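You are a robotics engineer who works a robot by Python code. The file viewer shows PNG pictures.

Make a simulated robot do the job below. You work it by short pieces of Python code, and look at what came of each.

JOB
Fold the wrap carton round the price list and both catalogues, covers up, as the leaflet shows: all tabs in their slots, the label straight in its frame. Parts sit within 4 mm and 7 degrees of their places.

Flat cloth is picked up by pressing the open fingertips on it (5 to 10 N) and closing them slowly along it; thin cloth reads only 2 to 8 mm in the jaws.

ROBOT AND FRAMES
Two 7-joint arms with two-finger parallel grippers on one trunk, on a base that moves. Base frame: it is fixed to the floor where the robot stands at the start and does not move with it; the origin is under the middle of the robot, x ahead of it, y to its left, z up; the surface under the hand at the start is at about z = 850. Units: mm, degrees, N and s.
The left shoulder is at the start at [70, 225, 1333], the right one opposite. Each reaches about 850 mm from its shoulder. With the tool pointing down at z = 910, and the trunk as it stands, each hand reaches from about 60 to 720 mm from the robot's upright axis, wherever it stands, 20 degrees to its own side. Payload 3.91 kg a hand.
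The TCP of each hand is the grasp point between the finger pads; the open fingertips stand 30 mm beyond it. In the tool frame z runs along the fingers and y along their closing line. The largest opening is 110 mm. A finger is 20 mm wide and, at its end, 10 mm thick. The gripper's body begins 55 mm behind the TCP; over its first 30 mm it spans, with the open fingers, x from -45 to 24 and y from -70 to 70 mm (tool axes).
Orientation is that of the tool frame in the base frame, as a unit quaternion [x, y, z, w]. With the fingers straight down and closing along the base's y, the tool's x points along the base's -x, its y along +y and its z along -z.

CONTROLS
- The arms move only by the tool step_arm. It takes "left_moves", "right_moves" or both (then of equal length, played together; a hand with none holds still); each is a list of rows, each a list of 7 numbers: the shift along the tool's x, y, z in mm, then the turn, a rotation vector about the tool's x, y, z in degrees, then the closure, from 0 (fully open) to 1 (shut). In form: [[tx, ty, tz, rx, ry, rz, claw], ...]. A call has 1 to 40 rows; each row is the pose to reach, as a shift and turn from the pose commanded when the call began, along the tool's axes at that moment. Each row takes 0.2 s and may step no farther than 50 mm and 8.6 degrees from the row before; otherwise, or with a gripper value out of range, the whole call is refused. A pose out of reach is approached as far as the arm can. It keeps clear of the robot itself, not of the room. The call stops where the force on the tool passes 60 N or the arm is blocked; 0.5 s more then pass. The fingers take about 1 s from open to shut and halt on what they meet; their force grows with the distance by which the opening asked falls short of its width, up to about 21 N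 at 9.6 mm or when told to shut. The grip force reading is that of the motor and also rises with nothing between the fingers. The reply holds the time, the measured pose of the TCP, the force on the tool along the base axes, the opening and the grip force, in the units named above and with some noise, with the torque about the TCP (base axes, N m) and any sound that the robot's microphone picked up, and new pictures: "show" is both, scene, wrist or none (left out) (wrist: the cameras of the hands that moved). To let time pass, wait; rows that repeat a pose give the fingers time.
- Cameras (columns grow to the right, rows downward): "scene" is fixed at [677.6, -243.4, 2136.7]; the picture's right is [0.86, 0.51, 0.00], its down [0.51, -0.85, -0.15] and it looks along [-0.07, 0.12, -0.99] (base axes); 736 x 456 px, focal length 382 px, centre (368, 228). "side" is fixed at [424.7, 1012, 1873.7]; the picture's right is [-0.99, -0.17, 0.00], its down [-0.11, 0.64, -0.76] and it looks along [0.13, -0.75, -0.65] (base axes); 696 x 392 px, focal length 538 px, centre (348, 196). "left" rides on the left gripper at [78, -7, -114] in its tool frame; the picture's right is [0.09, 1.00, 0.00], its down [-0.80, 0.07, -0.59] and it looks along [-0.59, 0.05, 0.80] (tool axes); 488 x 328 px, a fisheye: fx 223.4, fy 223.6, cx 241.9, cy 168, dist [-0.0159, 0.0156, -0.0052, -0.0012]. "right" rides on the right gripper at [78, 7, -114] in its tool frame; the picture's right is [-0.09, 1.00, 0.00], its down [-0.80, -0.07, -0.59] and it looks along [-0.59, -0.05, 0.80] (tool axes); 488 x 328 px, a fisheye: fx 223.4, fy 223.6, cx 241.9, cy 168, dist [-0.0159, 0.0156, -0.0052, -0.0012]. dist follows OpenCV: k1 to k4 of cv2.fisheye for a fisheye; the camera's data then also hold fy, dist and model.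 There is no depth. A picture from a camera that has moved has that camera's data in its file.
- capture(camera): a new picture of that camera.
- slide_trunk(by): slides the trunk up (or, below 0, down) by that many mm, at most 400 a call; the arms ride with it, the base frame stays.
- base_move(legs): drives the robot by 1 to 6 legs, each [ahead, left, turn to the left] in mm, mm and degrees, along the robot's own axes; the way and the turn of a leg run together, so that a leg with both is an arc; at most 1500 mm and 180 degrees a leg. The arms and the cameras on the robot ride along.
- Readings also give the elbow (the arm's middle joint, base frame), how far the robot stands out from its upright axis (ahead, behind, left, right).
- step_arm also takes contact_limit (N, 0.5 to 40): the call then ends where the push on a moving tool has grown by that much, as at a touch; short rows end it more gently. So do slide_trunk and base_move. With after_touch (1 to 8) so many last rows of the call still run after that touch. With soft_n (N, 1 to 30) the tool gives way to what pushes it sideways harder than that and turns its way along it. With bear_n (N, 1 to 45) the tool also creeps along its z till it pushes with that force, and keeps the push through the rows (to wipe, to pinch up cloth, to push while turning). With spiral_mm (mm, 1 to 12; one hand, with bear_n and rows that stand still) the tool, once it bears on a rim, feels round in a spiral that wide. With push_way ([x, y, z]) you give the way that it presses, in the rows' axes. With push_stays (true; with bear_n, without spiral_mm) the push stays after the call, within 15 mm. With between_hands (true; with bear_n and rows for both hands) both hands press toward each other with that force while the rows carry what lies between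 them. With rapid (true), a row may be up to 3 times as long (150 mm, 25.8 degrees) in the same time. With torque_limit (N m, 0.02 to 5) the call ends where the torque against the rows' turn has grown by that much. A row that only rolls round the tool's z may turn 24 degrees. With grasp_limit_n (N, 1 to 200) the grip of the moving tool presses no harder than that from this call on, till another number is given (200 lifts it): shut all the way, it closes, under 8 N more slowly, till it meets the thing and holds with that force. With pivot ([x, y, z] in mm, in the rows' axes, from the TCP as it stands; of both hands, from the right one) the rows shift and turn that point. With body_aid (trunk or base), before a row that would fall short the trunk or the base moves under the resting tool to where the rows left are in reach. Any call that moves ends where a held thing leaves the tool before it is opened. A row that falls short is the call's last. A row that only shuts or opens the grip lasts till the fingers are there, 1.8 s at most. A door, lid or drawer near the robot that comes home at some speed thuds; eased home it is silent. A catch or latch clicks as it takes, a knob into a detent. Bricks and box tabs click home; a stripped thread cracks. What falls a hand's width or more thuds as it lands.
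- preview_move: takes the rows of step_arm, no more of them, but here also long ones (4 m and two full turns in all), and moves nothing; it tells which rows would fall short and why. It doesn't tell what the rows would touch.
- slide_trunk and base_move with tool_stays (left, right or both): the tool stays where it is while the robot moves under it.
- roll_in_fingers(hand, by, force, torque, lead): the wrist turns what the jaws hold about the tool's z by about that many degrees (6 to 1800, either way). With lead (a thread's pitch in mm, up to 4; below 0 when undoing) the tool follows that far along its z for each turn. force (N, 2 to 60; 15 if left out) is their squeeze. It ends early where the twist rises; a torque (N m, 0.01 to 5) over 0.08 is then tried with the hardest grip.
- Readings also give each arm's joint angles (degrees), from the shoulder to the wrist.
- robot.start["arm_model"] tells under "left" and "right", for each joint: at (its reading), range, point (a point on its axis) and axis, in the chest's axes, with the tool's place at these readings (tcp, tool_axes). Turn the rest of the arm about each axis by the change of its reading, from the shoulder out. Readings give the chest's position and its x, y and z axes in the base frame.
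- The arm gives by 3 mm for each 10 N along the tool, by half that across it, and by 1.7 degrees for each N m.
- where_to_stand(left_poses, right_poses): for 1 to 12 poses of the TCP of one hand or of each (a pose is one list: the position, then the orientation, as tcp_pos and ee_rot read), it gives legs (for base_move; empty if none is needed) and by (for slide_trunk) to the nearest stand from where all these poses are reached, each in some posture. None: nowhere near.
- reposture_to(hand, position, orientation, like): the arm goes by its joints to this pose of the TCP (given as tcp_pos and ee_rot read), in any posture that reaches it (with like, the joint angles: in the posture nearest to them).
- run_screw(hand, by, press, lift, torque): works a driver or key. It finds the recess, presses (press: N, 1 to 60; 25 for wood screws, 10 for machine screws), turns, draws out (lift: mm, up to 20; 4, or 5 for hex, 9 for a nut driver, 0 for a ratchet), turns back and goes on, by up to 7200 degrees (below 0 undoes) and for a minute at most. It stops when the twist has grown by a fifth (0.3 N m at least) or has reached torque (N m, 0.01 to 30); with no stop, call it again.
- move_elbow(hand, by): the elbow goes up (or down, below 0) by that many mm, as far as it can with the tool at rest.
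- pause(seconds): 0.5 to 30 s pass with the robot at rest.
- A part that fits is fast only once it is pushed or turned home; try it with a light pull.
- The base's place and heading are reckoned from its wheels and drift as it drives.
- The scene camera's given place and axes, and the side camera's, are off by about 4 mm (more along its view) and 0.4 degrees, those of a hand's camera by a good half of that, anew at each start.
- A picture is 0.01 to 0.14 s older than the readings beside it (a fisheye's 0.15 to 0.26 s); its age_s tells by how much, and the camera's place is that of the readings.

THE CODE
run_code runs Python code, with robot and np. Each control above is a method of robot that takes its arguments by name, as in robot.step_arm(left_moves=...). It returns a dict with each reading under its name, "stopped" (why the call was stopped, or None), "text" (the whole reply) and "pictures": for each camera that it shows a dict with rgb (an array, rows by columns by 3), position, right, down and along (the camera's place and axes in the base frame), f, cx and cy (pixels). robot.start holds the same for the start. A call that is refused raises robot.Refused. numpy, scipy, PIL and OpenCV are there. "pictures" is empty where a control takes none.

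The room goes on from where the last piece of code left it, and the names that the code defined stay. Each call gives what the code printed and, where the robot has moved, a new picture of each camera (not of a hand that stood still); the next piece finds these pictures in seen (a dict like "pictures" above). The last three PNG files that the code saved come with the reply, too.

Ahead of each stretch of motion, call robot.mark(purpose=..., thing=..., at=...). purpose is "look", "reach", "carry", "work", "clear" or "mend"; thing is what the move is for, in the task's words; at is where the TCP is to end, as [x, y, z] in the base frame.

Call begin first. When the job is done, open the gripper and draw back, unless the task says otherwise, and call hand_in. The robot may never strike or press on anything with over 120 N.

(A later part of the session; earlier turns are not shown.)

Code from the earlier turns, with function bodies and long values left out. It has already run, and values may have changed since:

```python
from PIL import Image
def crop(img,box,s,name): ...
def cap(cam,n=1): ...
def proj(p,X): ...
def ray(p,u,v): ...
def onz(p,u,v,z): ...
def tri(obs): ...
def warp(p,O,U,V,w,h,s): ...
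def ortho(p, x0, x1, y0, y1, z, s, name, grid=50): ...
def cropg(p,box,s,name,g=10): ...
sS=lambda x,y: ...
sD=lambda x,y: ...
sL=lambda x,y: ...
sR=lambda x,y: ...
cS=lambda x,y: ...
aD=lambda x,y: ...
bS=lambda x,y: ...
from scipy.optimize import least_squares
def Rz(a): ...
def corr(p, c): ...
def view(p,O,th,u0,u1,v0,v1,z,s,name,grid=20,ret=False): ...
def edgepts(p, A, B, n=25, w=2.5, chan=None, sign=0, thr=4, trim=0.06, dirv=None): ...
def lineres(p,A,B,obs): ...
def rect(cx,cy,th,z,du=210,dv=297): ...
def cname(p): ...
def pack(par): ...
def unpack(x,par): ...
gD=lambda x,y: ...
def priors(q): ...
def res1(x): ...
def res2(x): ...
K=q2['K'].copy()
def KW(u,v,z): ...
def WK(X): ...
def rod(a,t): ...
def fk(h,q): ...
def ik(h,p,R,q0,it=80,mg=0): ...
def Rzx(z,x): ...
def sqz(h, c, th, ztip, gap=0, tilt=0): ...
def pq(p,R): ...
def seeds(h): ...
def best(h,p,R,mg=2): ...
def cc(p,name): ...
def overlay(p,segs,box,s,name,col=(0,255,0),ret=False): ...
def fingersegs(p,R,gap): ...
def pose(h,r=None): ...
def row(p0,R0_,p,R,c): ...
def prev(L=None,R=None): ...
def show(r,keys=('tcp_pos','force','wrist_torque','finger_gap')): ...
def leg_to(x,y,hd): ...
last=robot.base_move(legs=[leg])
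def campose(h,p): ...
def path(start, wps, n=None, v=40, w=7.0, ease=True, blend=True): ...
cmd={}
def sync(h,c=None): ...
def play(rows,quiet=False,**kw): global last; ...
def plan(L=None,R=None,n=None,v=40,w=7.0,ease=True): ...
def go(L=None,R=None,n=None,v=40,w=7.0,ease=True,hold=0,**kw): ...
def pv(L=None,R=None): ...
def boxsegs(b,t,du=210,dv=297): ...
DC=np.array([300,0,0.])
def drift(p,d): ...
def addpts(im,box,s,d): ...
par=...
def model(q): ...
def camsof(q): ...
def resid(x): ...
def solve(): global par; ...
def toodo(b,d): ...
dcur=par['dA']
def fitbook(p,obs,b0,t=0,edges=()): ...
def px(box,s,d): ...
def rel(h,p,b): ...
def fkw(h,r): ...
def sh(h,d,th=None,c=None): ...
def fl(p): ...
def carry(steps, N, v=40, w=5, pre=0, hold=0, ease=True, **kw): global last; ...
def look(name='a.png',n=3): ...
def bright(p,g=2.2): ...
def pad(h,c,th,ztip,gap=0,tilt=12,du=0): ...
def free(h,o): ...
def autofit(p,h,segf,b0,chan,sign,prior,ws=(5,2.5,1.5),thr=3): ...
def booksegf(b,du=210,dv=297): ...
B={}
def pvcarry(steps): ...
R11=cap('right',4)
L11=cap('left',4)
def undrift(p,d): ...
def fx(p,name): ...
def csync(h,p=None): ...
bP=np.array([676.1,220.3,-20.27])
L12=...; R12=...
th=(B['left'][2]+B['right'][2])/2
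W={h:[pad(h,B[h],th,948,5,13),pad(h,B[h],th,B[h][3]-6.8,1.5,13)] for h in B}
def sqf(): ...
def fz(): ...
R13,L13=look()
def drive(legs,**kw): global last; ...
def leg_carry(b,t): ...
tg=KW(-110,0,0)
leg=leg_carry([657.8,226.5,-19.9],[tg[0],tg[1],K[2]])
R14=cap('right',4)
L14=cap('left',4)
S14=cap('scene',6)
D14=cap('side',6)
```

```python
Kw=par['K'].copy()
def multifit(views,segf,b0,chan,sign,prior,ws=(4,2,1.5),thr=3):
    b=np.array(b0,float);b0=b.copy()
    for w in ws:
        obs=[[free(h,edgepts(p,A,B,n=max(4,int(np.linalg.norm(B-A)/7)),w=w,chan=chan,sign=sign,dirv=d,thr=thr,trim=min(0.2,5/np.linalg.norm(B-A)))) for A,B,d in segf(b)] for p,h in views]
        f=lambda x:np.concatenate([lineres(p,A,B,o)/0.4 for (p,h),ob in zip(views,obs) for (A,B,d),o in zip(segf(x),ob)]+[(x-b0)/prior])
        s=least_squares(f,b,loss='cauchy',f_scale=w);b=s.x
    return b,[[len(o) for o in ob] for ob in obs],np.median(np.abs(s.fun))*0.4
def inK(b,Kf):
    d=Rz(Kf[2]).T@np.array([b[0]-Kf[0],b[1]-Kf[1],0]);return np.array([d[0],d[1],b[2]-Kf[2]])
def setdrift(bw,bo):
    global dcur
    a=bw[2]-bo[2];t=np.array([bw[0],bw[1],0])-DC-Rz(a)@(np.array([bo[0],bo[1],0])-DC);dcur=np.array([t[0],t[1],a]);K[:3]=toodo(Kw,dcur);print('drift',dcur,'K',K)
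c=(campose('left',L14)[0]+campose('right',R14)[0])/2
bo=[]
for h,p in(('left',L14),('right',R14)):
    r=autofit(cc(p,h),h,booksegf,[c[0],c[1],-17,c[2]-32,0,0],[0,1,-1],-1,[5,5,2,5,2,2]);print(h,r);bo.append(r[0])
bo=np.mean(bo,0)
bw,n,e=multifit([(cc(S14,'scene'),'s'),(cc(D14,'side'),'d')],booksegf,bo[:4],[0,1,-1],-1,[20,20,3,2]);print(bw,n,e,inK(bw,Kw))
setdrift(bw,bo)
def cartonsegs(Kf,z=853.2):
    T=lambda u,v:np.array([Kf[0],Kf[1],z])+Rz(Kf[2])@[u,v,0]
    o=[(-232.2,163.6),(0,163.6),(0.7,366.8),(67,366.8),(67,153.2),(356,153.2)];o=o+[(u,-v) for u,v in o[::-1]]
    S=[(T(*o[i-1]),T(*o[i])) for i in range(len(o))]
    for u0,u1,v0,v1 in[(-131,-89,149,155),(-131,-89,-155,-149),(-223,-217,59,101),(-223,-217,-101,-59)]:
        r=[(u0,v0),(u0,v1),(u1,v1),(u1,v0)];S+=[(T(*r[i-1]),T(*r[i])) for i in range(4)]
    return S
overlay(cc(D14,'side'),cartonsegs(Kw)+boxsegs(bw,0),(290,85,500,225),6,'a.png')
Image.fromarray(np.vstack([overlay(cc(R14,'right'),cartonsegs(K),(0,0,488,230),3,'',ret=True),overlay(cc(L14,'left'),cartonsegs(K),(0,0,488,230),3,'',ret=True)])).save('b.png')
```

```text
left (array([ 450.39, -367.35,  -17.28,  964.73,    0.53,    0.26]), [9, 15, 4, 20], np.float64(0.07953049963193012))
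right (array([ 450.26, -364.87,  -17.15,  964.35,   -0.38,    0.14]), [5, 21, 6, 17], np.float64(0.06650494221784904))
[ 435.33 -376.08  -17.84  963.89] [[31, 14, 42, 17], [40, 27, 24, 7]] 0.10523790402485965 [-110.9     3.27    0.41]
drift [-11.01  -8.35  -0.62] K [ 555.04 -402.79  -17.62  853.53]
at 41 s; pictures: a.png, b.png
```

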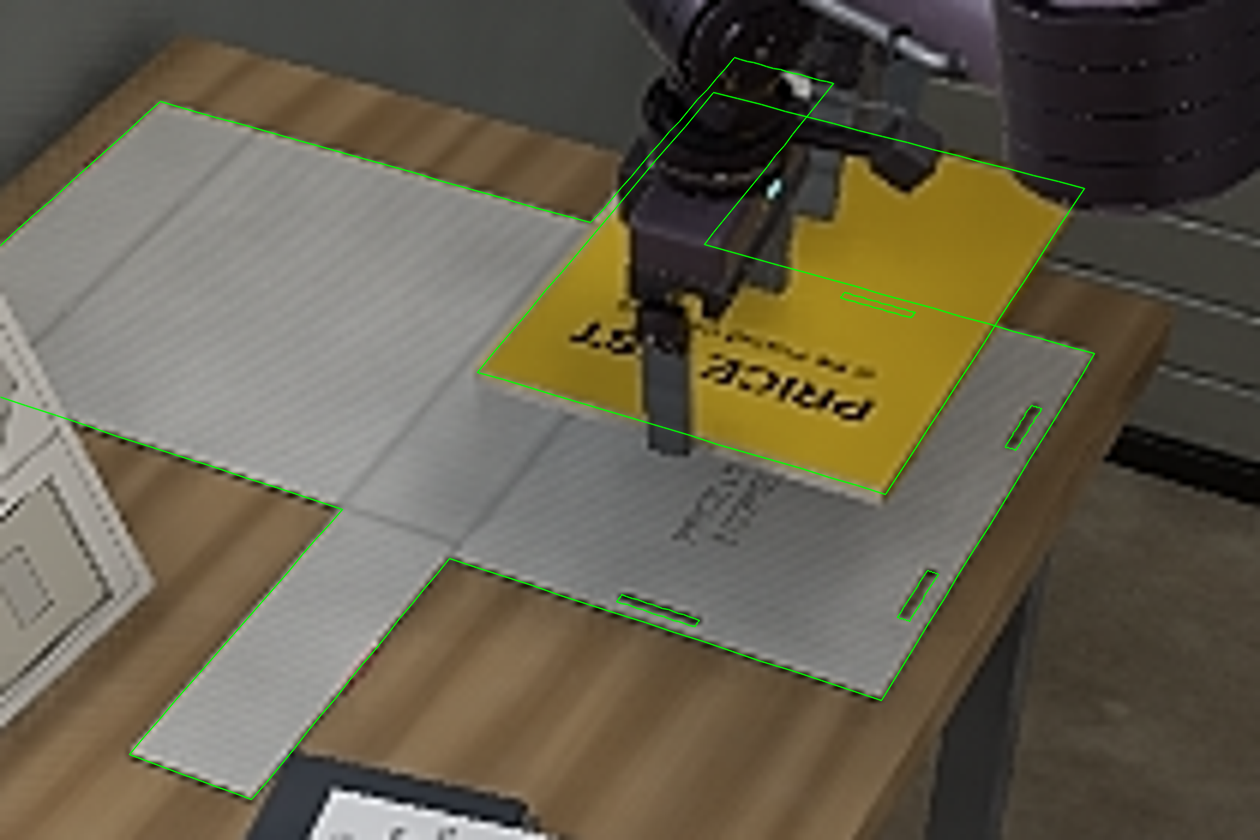

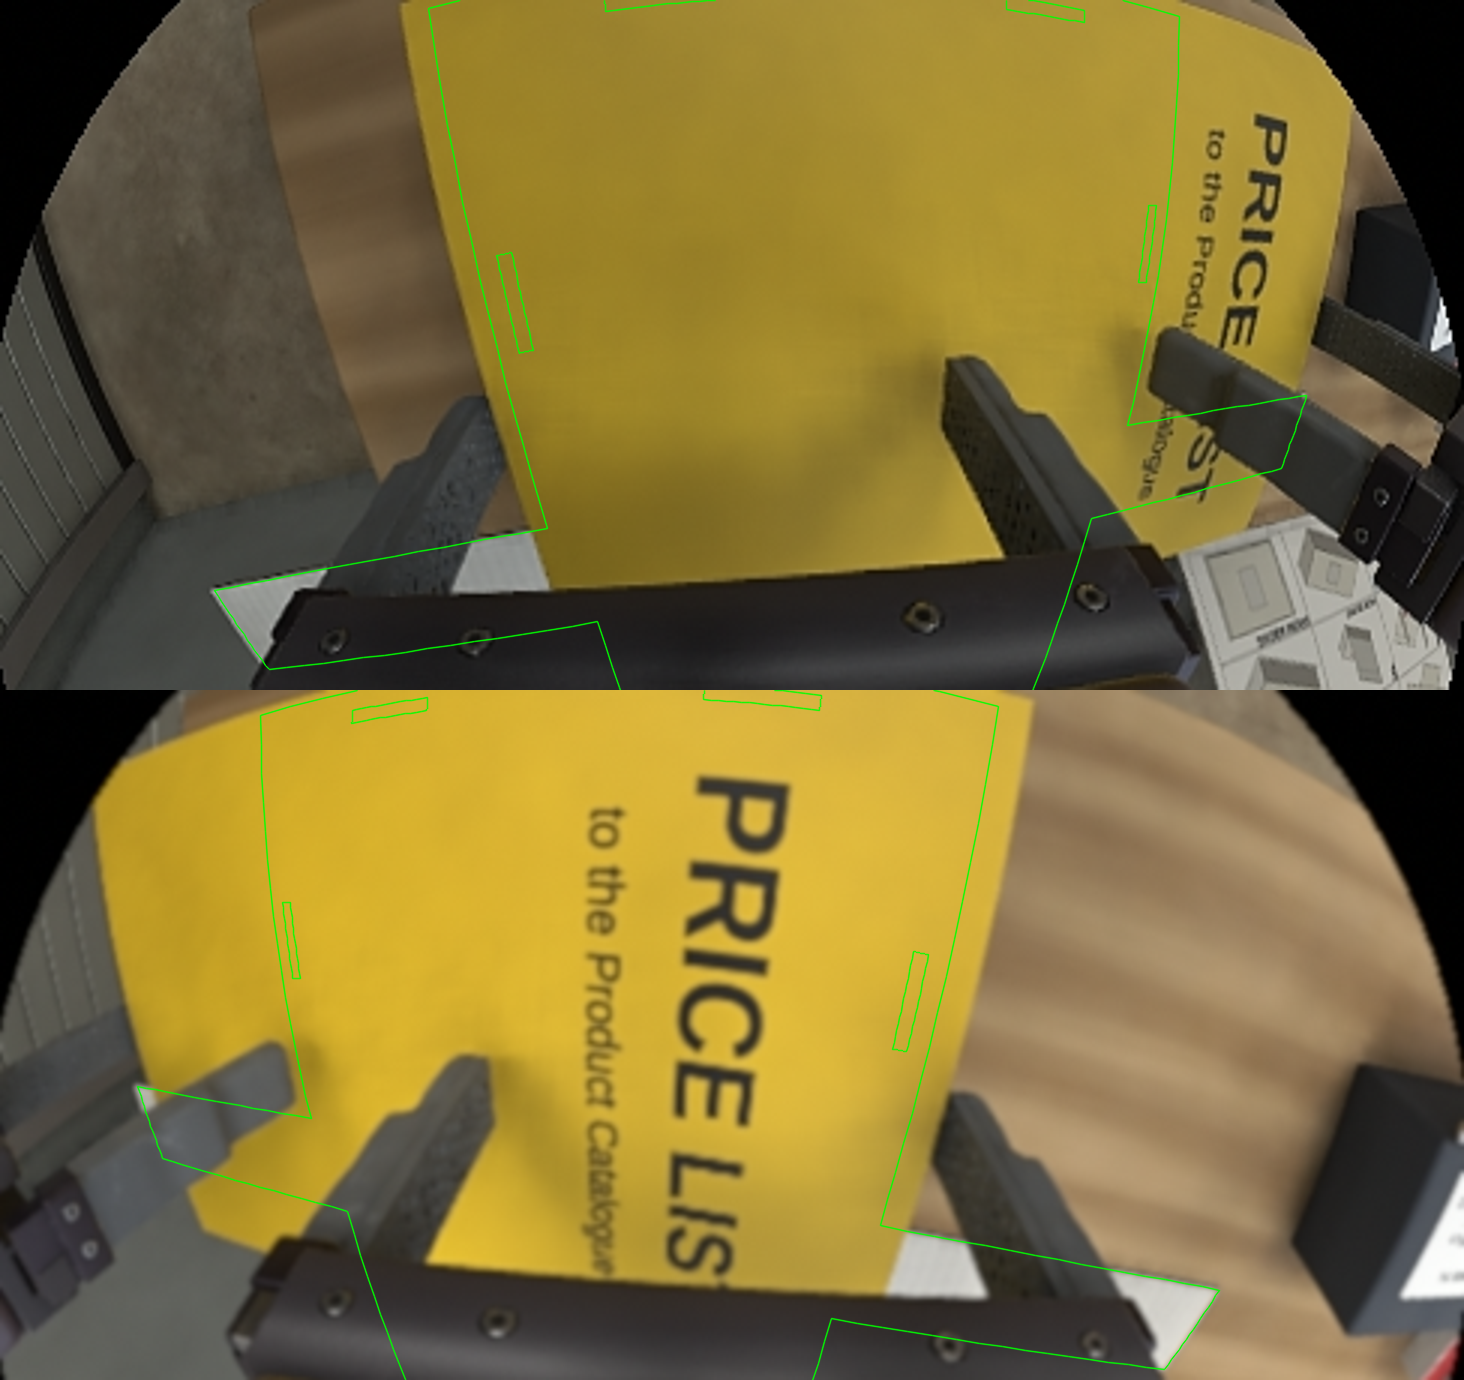

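```python
d=Rz(K[2])@[0.9,-3.3,-97]
if pvcarry([(d,-0.4)]):
    robot.mark(purpose='carry',thing='price list',at=fl(KW(-110,-100,895)))
    carry([(d,-0.4)],22,v=12)
def baseedges(k):
    R=Rz(k[2]);T=lambda u,v:np.array([k[0],k[1],k[3]])+R@[u,v,0];S=[]
    for s in(1,-1): S+=[(T(-232.2,s*163.6),T(-135,s*163.6),s*R[:,1]),(T(-70,s*163.6),T(0,s*163.6),s*R[:,1]),(T(0.7,s*166),T(0.7,s*240),-R[:,0]),(T(0.7,s*285),T(0.7,s*366),-R[:,0]),(T(0.7,s*366.8),T(67,s*366.8),s*R[:,1])]
    return S
def placecheck(chan,sign,dz,zc=853.2):
    global Ra,La,Sa,Da
    Ra=cap('right',4);La=cap('left',4);Sa=cap('scene',6);Da=cap('side',6)
    c=(campose('left',La)[0]+campose('right',Ra)[0])/2;ims=[];out=[]
    for h,p in(('right',Ra),('left',La)):
        b,n,e=autofit(cc(p,h),h,booksegf,[c[0],c[1],K[2],c[2]-dz,0,0],chan,sign,[5,5,2,3,.5,1])
        k,n2,e2=autofit(cc(p,h),h,baseedges,[K[0],K[1],K[2],zc],[0,.3,.7],-1,[4,4,1,1.5],ws=(3.5,2,1.5))
        print(h,'book',b,n,round(e,2),'carton',k,n2,round(e2,2),'rel',inK(b,k));out.append((b,k))
        ims.append(overlay(cc(p,h),cartonsegs(k,k[3])+[s[:2] for s in booksegf(b)],(0,0,488,230),3,'',ret=True))
    Image.fromarray(np.vstack(ims)).save('b.png')
    t=np.array([Kw[0],Kw[1],0])+Rz(Kw[2])@[-110,0,0]
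    bw,n,e=multifit([(cc(Sa,'scene'),'s'),(cc(Da,'side'),'d')],booksegf,[t[0],t[1],Kw[2],b[3]],chan,sign,[20,20,3,1],ws=(2.5,1.5));print('fixed',bw,n,e,inK(bw,Kw))
    overlay(cc(Da,'side'),cartonsegs(Kw)+boxsegs(bw,0),(330,105,500,225),8,'a.png');return out
o=placecheck([0,1,-1],-1,32)
```

```text
every row is in reach
left meas-cmd K [-1.34 -5.5  -2.38] rot [2.04 0.28 0.14]
right meas-cmd K [-0.84  0.85 -3.47] rot [-2.3  -0.03 -0.3 ]
t 43.3 stopped: None | base [-1.8, -418.2, -14.4] chest [4.4, -415.1, 1334.8]
left K [-111.3    99.57  899.4 ] F [-0.26 21.64 -3.2 ] T [0.68, -0.24, -0.04] gap 110.1 gf 0.2 q [70.1, 59.8, -97.6, 98.8, -60.7, -4.5, 123.0]
right K [-111.29  -99.35  898.8 ] F [  1.18 -21.24  -1.9 ] T [-0.72, 0.26, 0.09] gap 110.1 gf 0.7 q [67.7, 11.1, -95.0, 83.2, -66.8, -17.6, 160.6]
{"left joints allow a turn about the tool's z of": [310.0, -50.0], "right joints allow a turn about the tool's z of": [30.0, -360.0]}
right book [ 451.34 -367.76  -17.76  867.77    0.04    0.14] [5, 19, 7, 15] 0.07 carton [ 556.52 -403.77  -17.82  853.28] [0, 0, 7, 0, 2, 12, 1, 0, 0, 0] 0.03 rel [-111.15    2.1     0.06]
left book [ 451.57 -369.46  -17.88  865.71    0.28    0.39] [10, 16, 4, 21] 0.09 carton [ 552.   -403.45  -17.8   856.16] [11, 1, 0, 1, 0, 6, 1, 5, 5, 4] 0.12 rel [-106.      1.66   -0.08]
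fixed [ 435.95 -378.5   -18.26  866.13] [[35, 14, 42, 17], [42, 27, 24, 15]] 0.18064199739803077 [-109.55    1.16   -0.02]
at 43 s; pictures: scene, right, left, side, b.png, a.png
```

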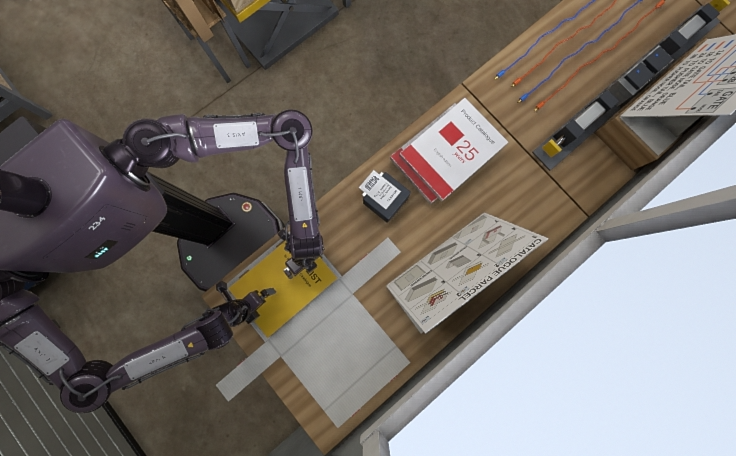

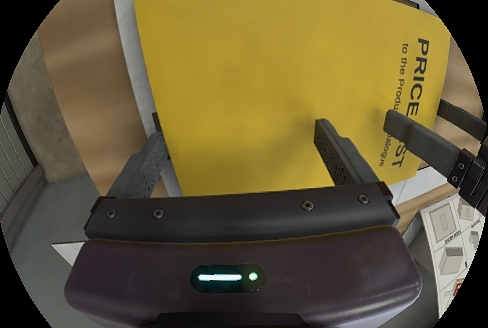

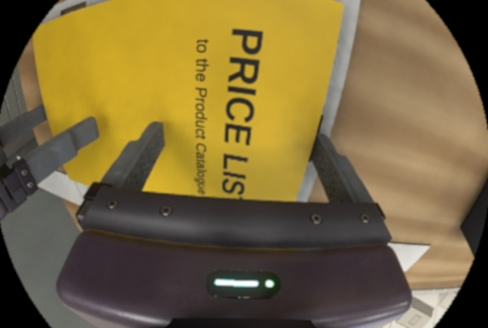

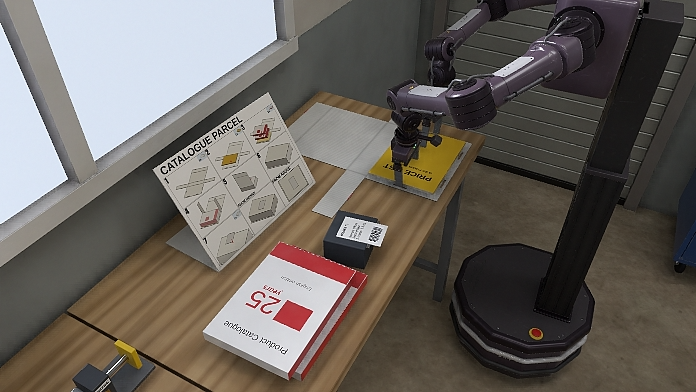

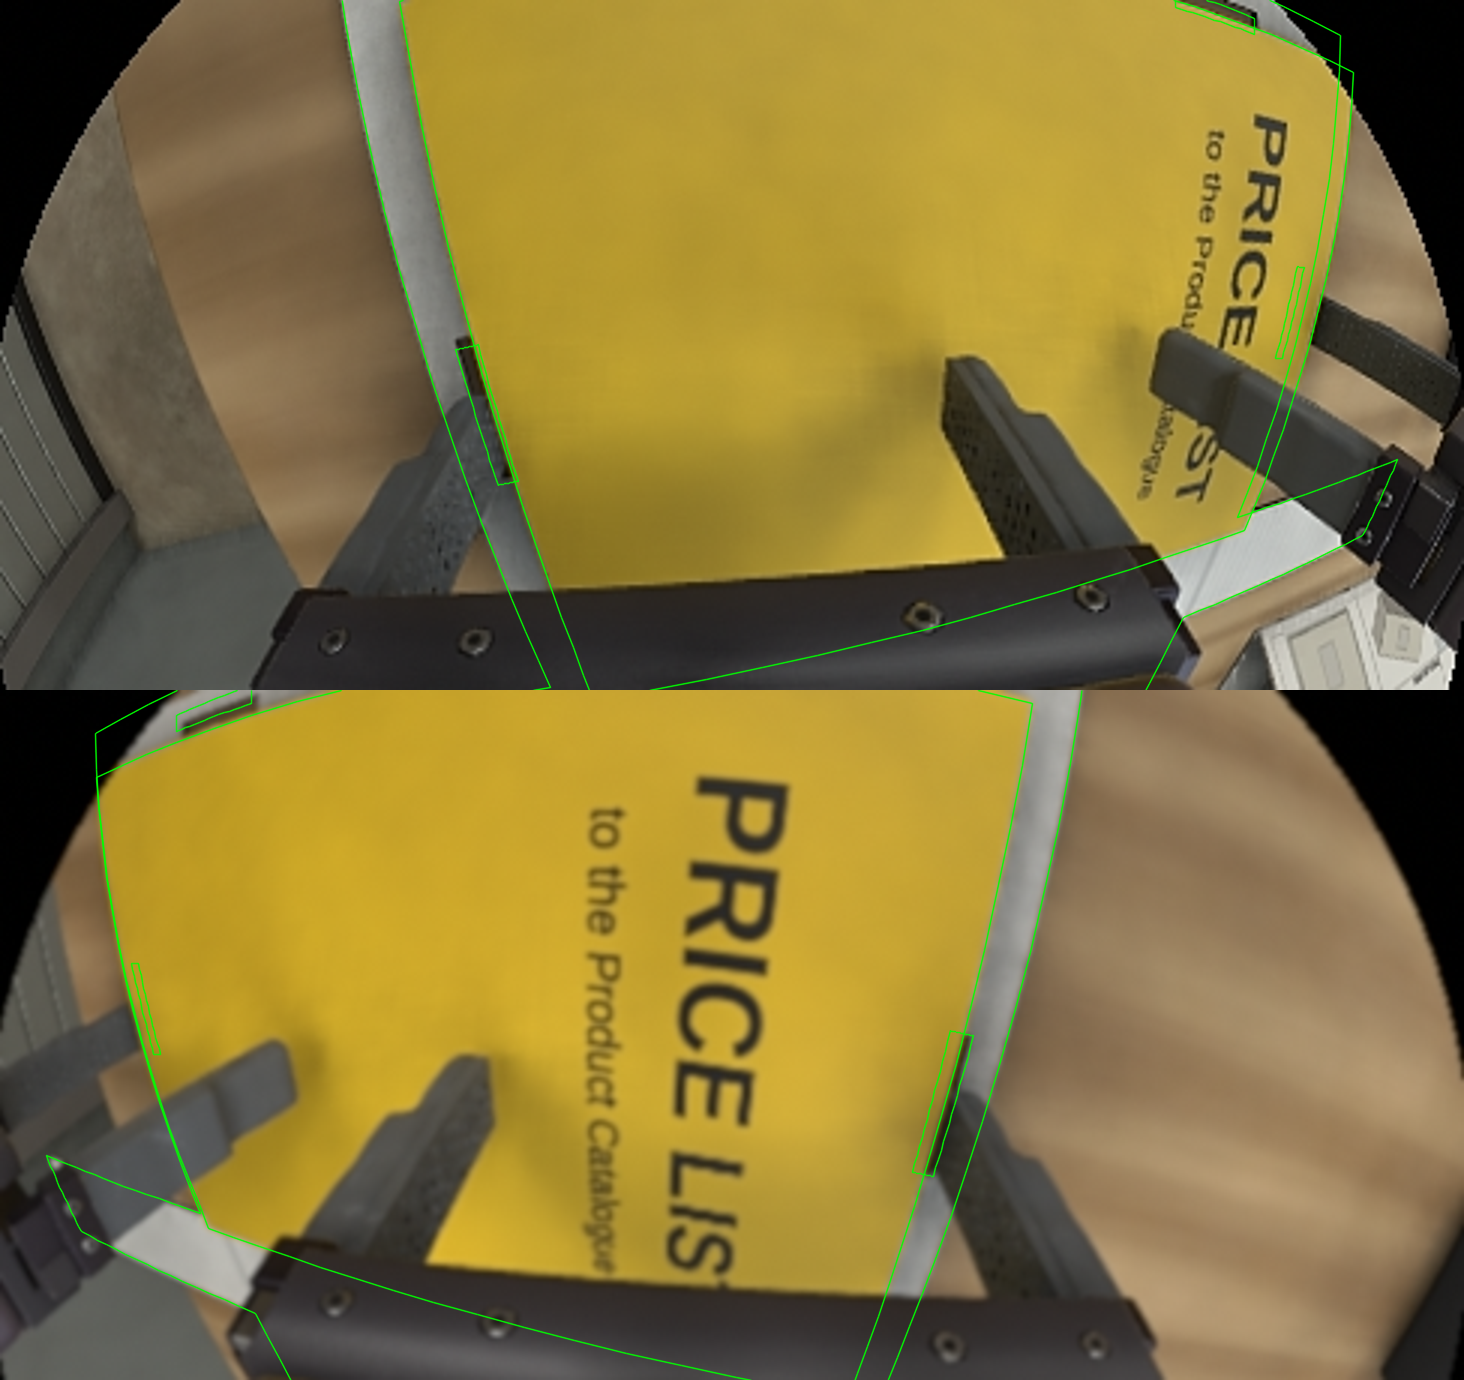

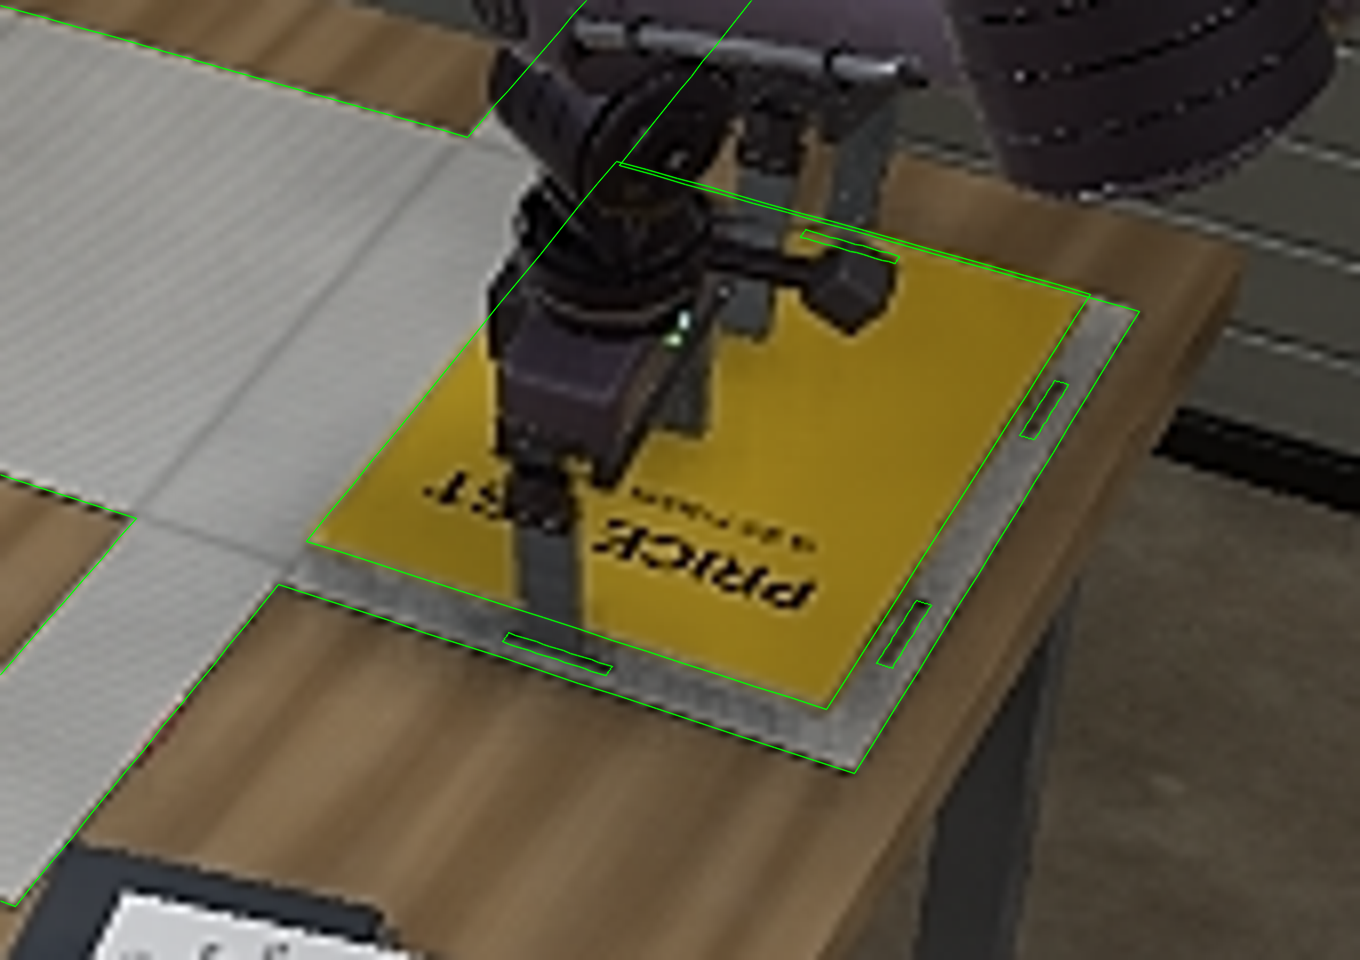

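```python
robot.mark(purpose='carry',thing='price list',at=fl(KW(-110,-100,893)))
carry([(Rz(K[2])@[-0.5,-1.5,-3],0),(Rz(K[2])@[-0.5,-1.5,-6.3],0)],7,v=1.7)
o=placecheck([0,1,-1],-1,33)
```

```text
left meas-cmd K [-1.84 -4.84  0.72] rot [ 0.99  0.19 -0.22]
right meas-cmd K [ 0.41 -0.67  0.43] rot [-0.87 -0.27 -0.35]
t 44.8 stopped: None | base [-1.8, -418.2, -14.4] chest [2.7, -416.0, 1334.3]
left K [-112.3    98.73  896.2 ] F [-0.98  6.72  3.7 ] T [0.48, -0.12, 0.11] gap 110.0 gf 0.6 q [69.4, 59.9, -97.5, 98.1, -59.5, -3.6, 121.9]
right K [-110.54 -102.37  896.4 ] F [-0.03 -6.83  3.3 ] T [-0.35, 0.11, 0.11] gap 110.0 gf 0.0 q [67.0, 12.8, -94.9, 84.3, -65.0, -17.7, 159.2]
{"left joints allow a turn about the tool's z of": [310.0, -50.0], "right joints allow a turn about the tool's z of": [30.0, -360.0]}
right book [ 450.42 -369.77  -17.77  862.07   -0.06    0.04] [8, 21, 6, 17] 0.07 carton [ 553.69 -402.62  -17.66  853.64] [8, 2, 8, 2, 2, 11, 1, 0, 0, 0] 0.08 rel [-108.37   -0.03   -0.11]
left book [ 449.56 -370.16  -17.88  862.93    0.21    0.29] [12, 16, 4, 20] 0.09 carton [ 552.29 -402.72  -17.77  854.76] [11, 1, 0, 1, 0, 7, 0, 7, 2, 1] 0.06 rel [-107.77   -0.34   -0.12]
fixed [ 435.37 -379.79  -18.35  862.38] [[36, 14, 42, 18], [42, 27, 23, 21]] 0.18501793876152958 [-109.7    -0.24   -0.11]
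at 45 s; pictures: scene, left, side, b.png, a.png
```

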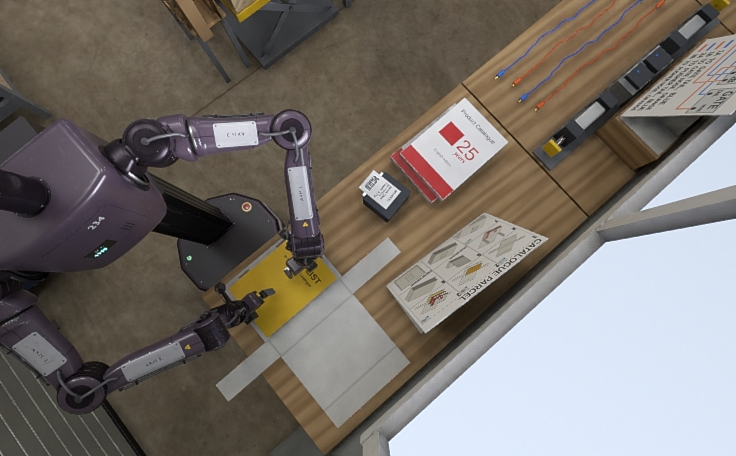

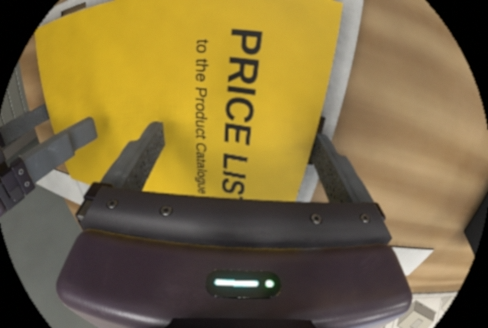

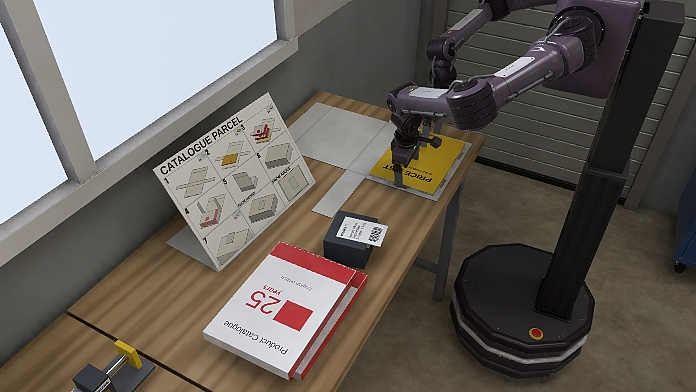

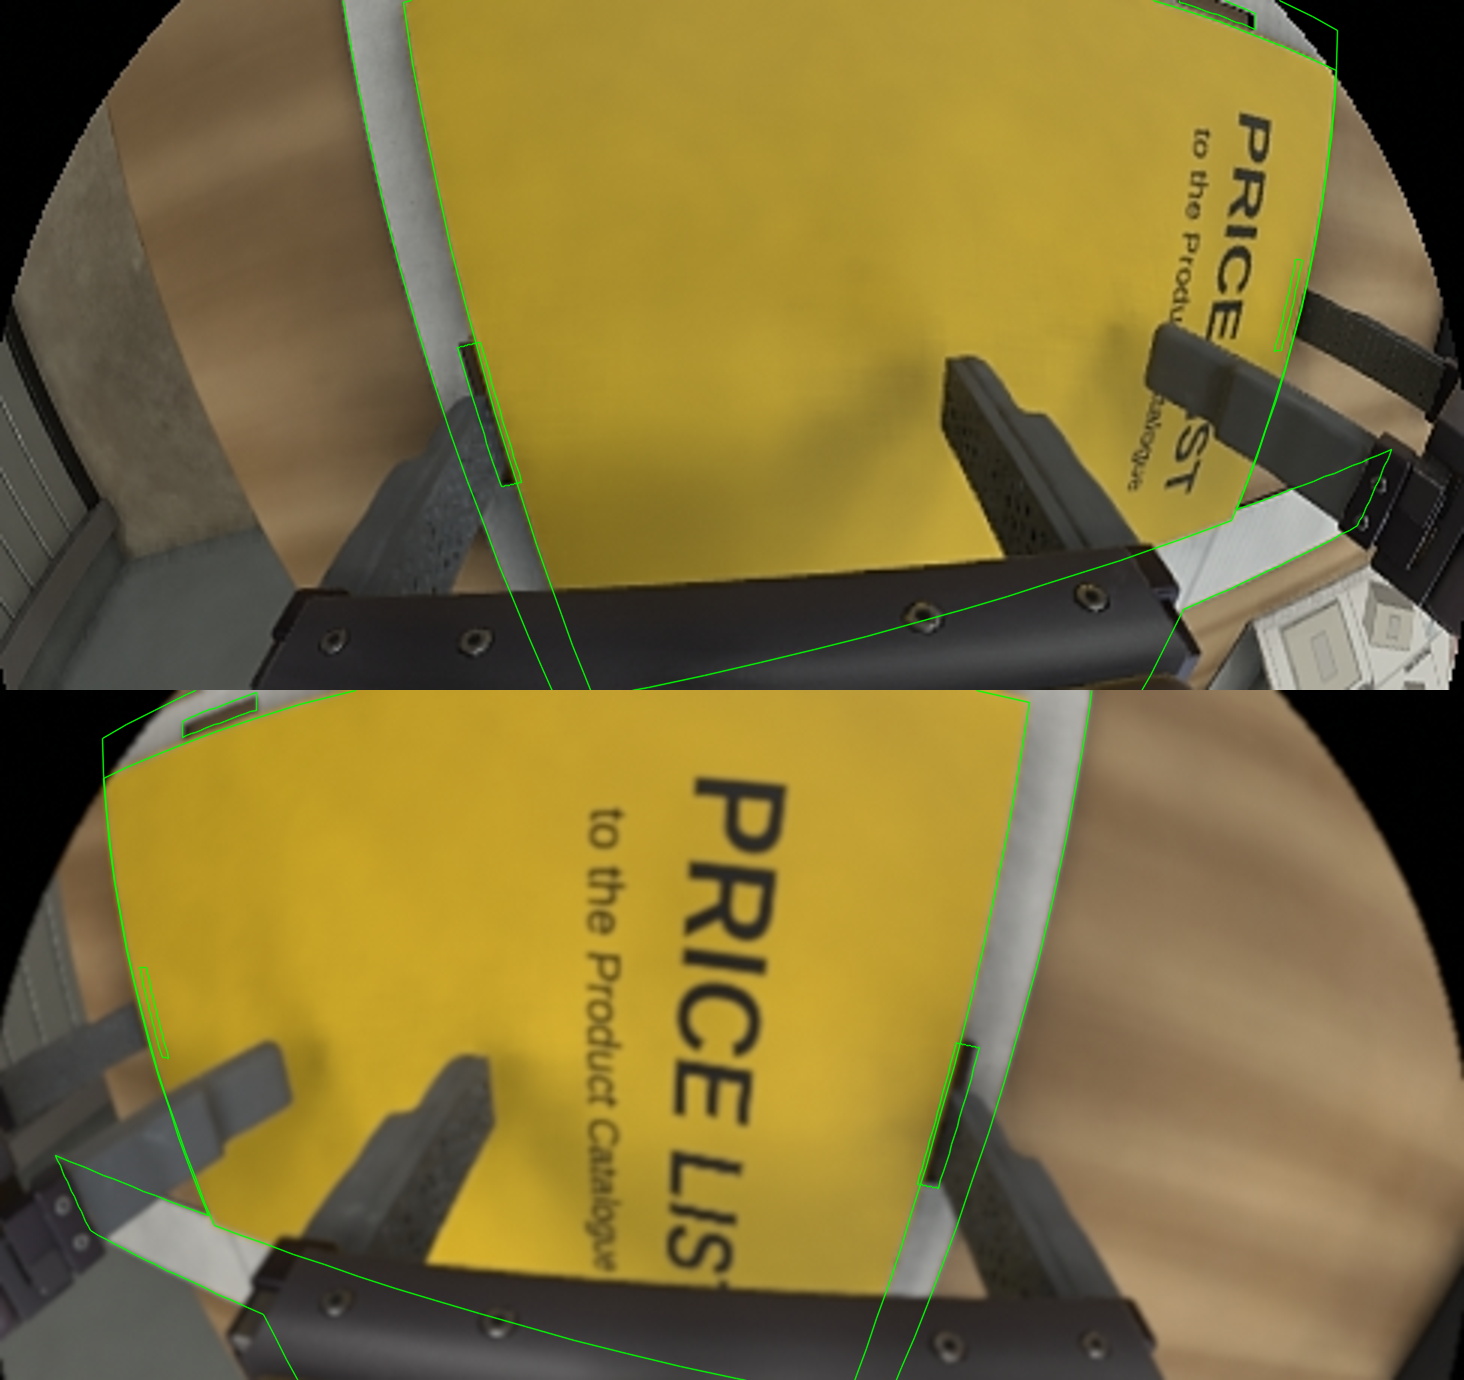

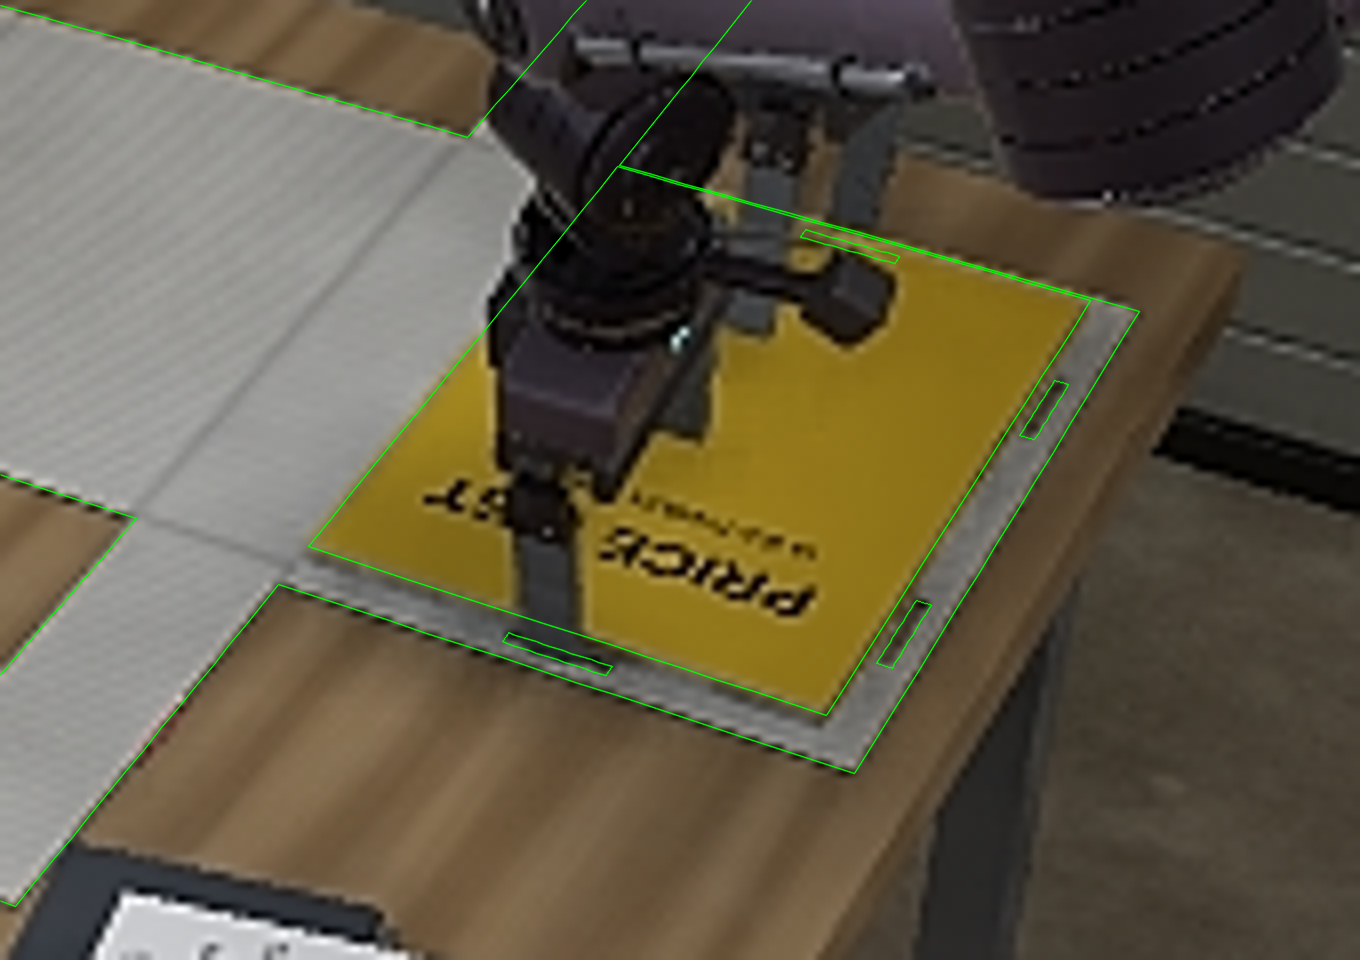

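```python
csync('left',La);csync('right',Ra)
cmd['left']=sh('left',[0,-2.5,-1]);cmd['right']=sh('right',[0,2.5,-1])
def robotpt(f,l):
    x,y,hd=last['robot x, y, heading'];return np.array([x,y,0])+Rz(hd)@[f,l,0],hd
c,hd=robotpt(430,70)
W={h:pad(h,c,hd,968,10,22) for h in cmd}
if pv([W['left']],[W['right']]):
    robot.mark(purpose='clear',thing='price list',at=fl(W['right'][0]))
    rows={}
    for h,sg in(('left',1),('right',-1)):
        a=[sh(h,[0,sg*2,1]),sh(h,[0,sg*5,2]),sh(h,[0,sg*9,6]),sh(h,[0,sg*11,22])];rows[h]=a+path(a[-1],[W[h]],5)
    play(rows)
    C2o=toodo(par['C2'],dcur)
    leg=leg_carry([c[0],c[1],hd],C2o);print(leg)
    Rb=cap('right',3);Lb_=cap('left',3)
    for h,p in(('right',Rb),('left',Lb_)):
        b,n,e=autofit(cc(p,h),h,booksegf,[450,-370,K[2],862],[0,1,-1],-1,[5,5,2,3])
        k,n2,e2=autofit(cc(p,h),h,baseedges,[K[0],K[1],K[2],853.7],[0,.3,.7],-1,[4,4,1,1.5],ws=(3.5,2,1.5))
        print(h,'book',b,n,round(e,2),'carton',k,n2,round(e2,2),'rel',inK(b,k))
    view(cc(Lb_,'left'),k[:2],k[2],-250,30,-180,180,k[3],4,'a.png')
    robot.mark(purpose='reach',thing='catalogue',at=fl(pad('right',C2o,C2o[2],968,10,22)[0]))
    drive([leg])
```

```text
every row is in reach
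left meas-cmd K [ 0.25 -2.52 -2.12] rot [ 0.39 -0.05 -0.1 ]
right meas-cmd K [-1.52 -1.06  0.78] rot [-0.01 -0.17 -0.38]
t 47.7 stopped: None | base [-1.8, -418.2, -14.5] chest [2.4, -415.8, 1335.4]
left K [-107.09   26.84 1014.3 ] F [0.58 0.5  0.2 ] T [0.0, 0.0, 0.01] gap 110.0 gf 0.0 q [76.0, 62.7, -86.8, 111.9, -67.5, 4.9, 138.0]
right K [ -95.51 -208.82 1017.2 ] F [-0.1  -0.35 -1.1 ] T [-0.01, -0.01, 0.01] gap 110.0 gf 0.0 q [73.5, 40.9, -83.6, 108.7, -69.3, -4.2, 153.8]
{"left joints allow a turn about the tool's z of": [320.0, -30.0], "right joints allow a turn about the tool's z of": [20.0, -350.0]}
to stand [-506.13  644.07    0.  ]
[47.18498714453292, 826.2659419559943, -2.4624770133791856]
right book [ 449.33 -370.04  -17.82  863.03] [24, 30, 28, 29] 0.1 carton [ 553.41 -403.24  -17.58  855.63] [13, 10, 10, 0, 3, 10, 10, 10, 2, 1] 0.1 rel [-109.24    0.22   -0.24]
left book [ 447.65 -369.77  -17.89  861.27] [22, 24, 34, 26] 0.08 carton [ 551.18 -402.8   -17.68  854.31] [13, 5, 0, 11, 8, 10, 6, 2, 11, 9] 0.09 rel [-108.67    0.02   -0.21]
t 52.4 stopped: None | base [263.3, 348.7, -16.7] chest [271.1, 350.0, 1336.6]
left K [ -78.42  823.91 1013.6 ] F [ 0.56 -0.45  0.2 ] T [0.01, -0.02, -0.02] gap 110.0 gf 0.0 q [75.9, 62.5, -86.8, 111.9, -67.5, 4.8, 138.2]
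right K [ -73.97  589.56 1016.6 ] F [0.89 0.18 1.2 ] T [-0.01, 0.04, -0.05] gap 110.0 gf 0.1 q [73.5, 41.1, -83.6, 108.8, -69.3, -4.2, 153.7]
stand K [-505.53  627.93    0.  ] 0.9200036473841742
at 52 s; pictures: scene, right, left, side, a.png
```

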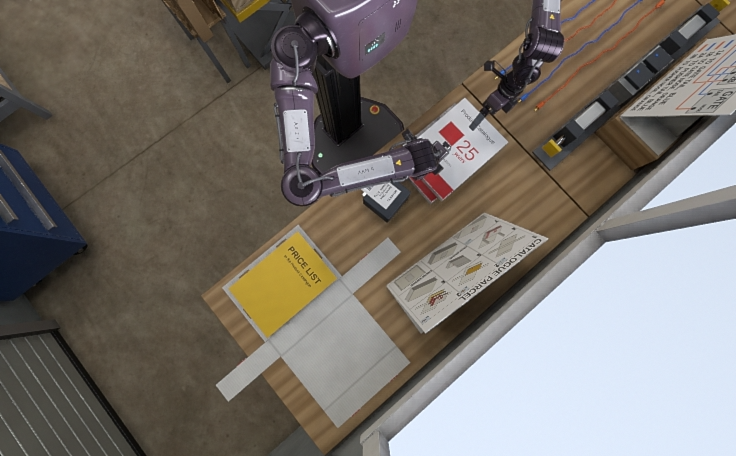

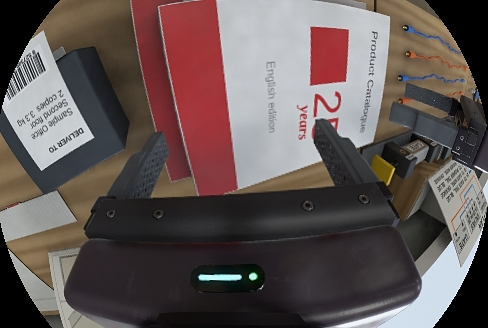

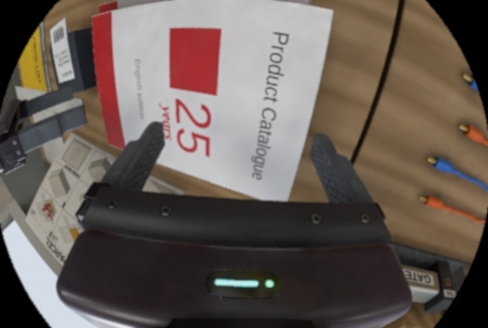

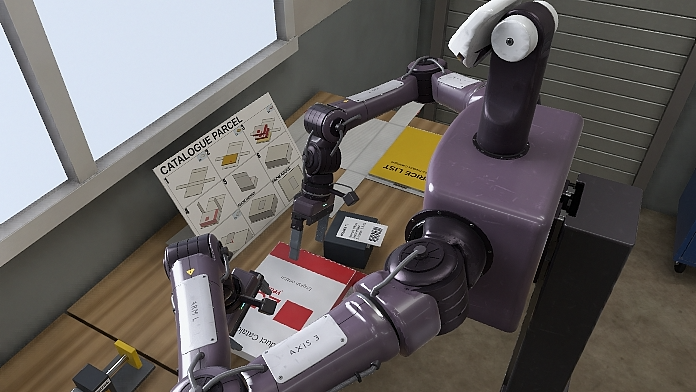

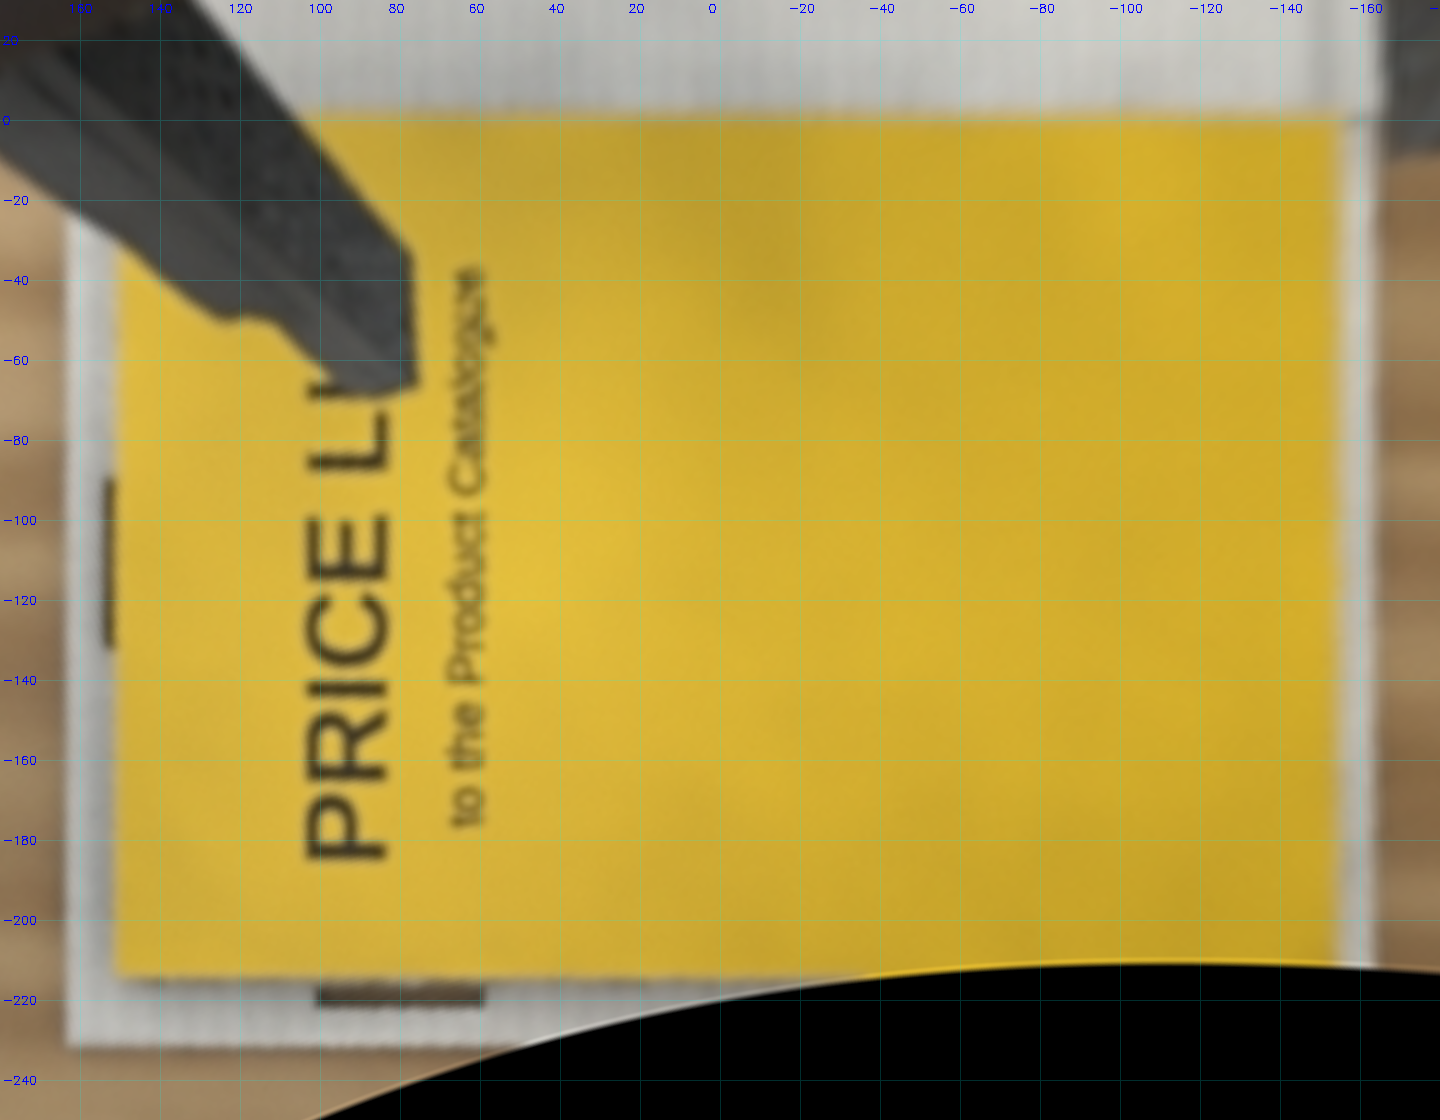

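```python
R15=cap('right',4);L15=cap('left',4)
ims=[];B={}
for h,p,o in(('right',R15,{'nr':(157,7),'nl':(391,17)}),('left',L15,{'nl':(333,10),'nr':(92,16),'fr':(108,143)})):
    b,e=fitbook(cc(p,h),{k:np.array(v,float) for k,v in o.items()},list(C2o)+[932]);print(b,e)
    B[h],n,e=autofit(cc(p,h),h,booksegf,list(b[:3])+[932.5],[0,.5,.5],-1,[5,5,2,3],ws=(3.5,2,1.5));print(h,B[h],n,e,campose(h,p)[0]-cmd[h][0])
    ims.append(overlay(cc(p,h),boxsegs(B[h],0),(0,0,488,230),3,'',ret=True))
Image.fromarray(np.vstack(ims)).save('b.png')
```

```text
[700.39 298.97 -16.69 933.2 ] 2.9558577807620168e-12
right [699.49 299.27 -16.91 931.59] [18, 30, 16, 26] 0.10252042891022915 [2.7  3.27 1.54]
[697.59 297.58 -17.04 931.24] 0.8671212631266485
left [698.35 298.43 -16.87 932.54] [20, 25, 14, 15] 0.2151082045880205 [ 1.44  0.6  -1.61]
at 52 s; pictures: b.png
```

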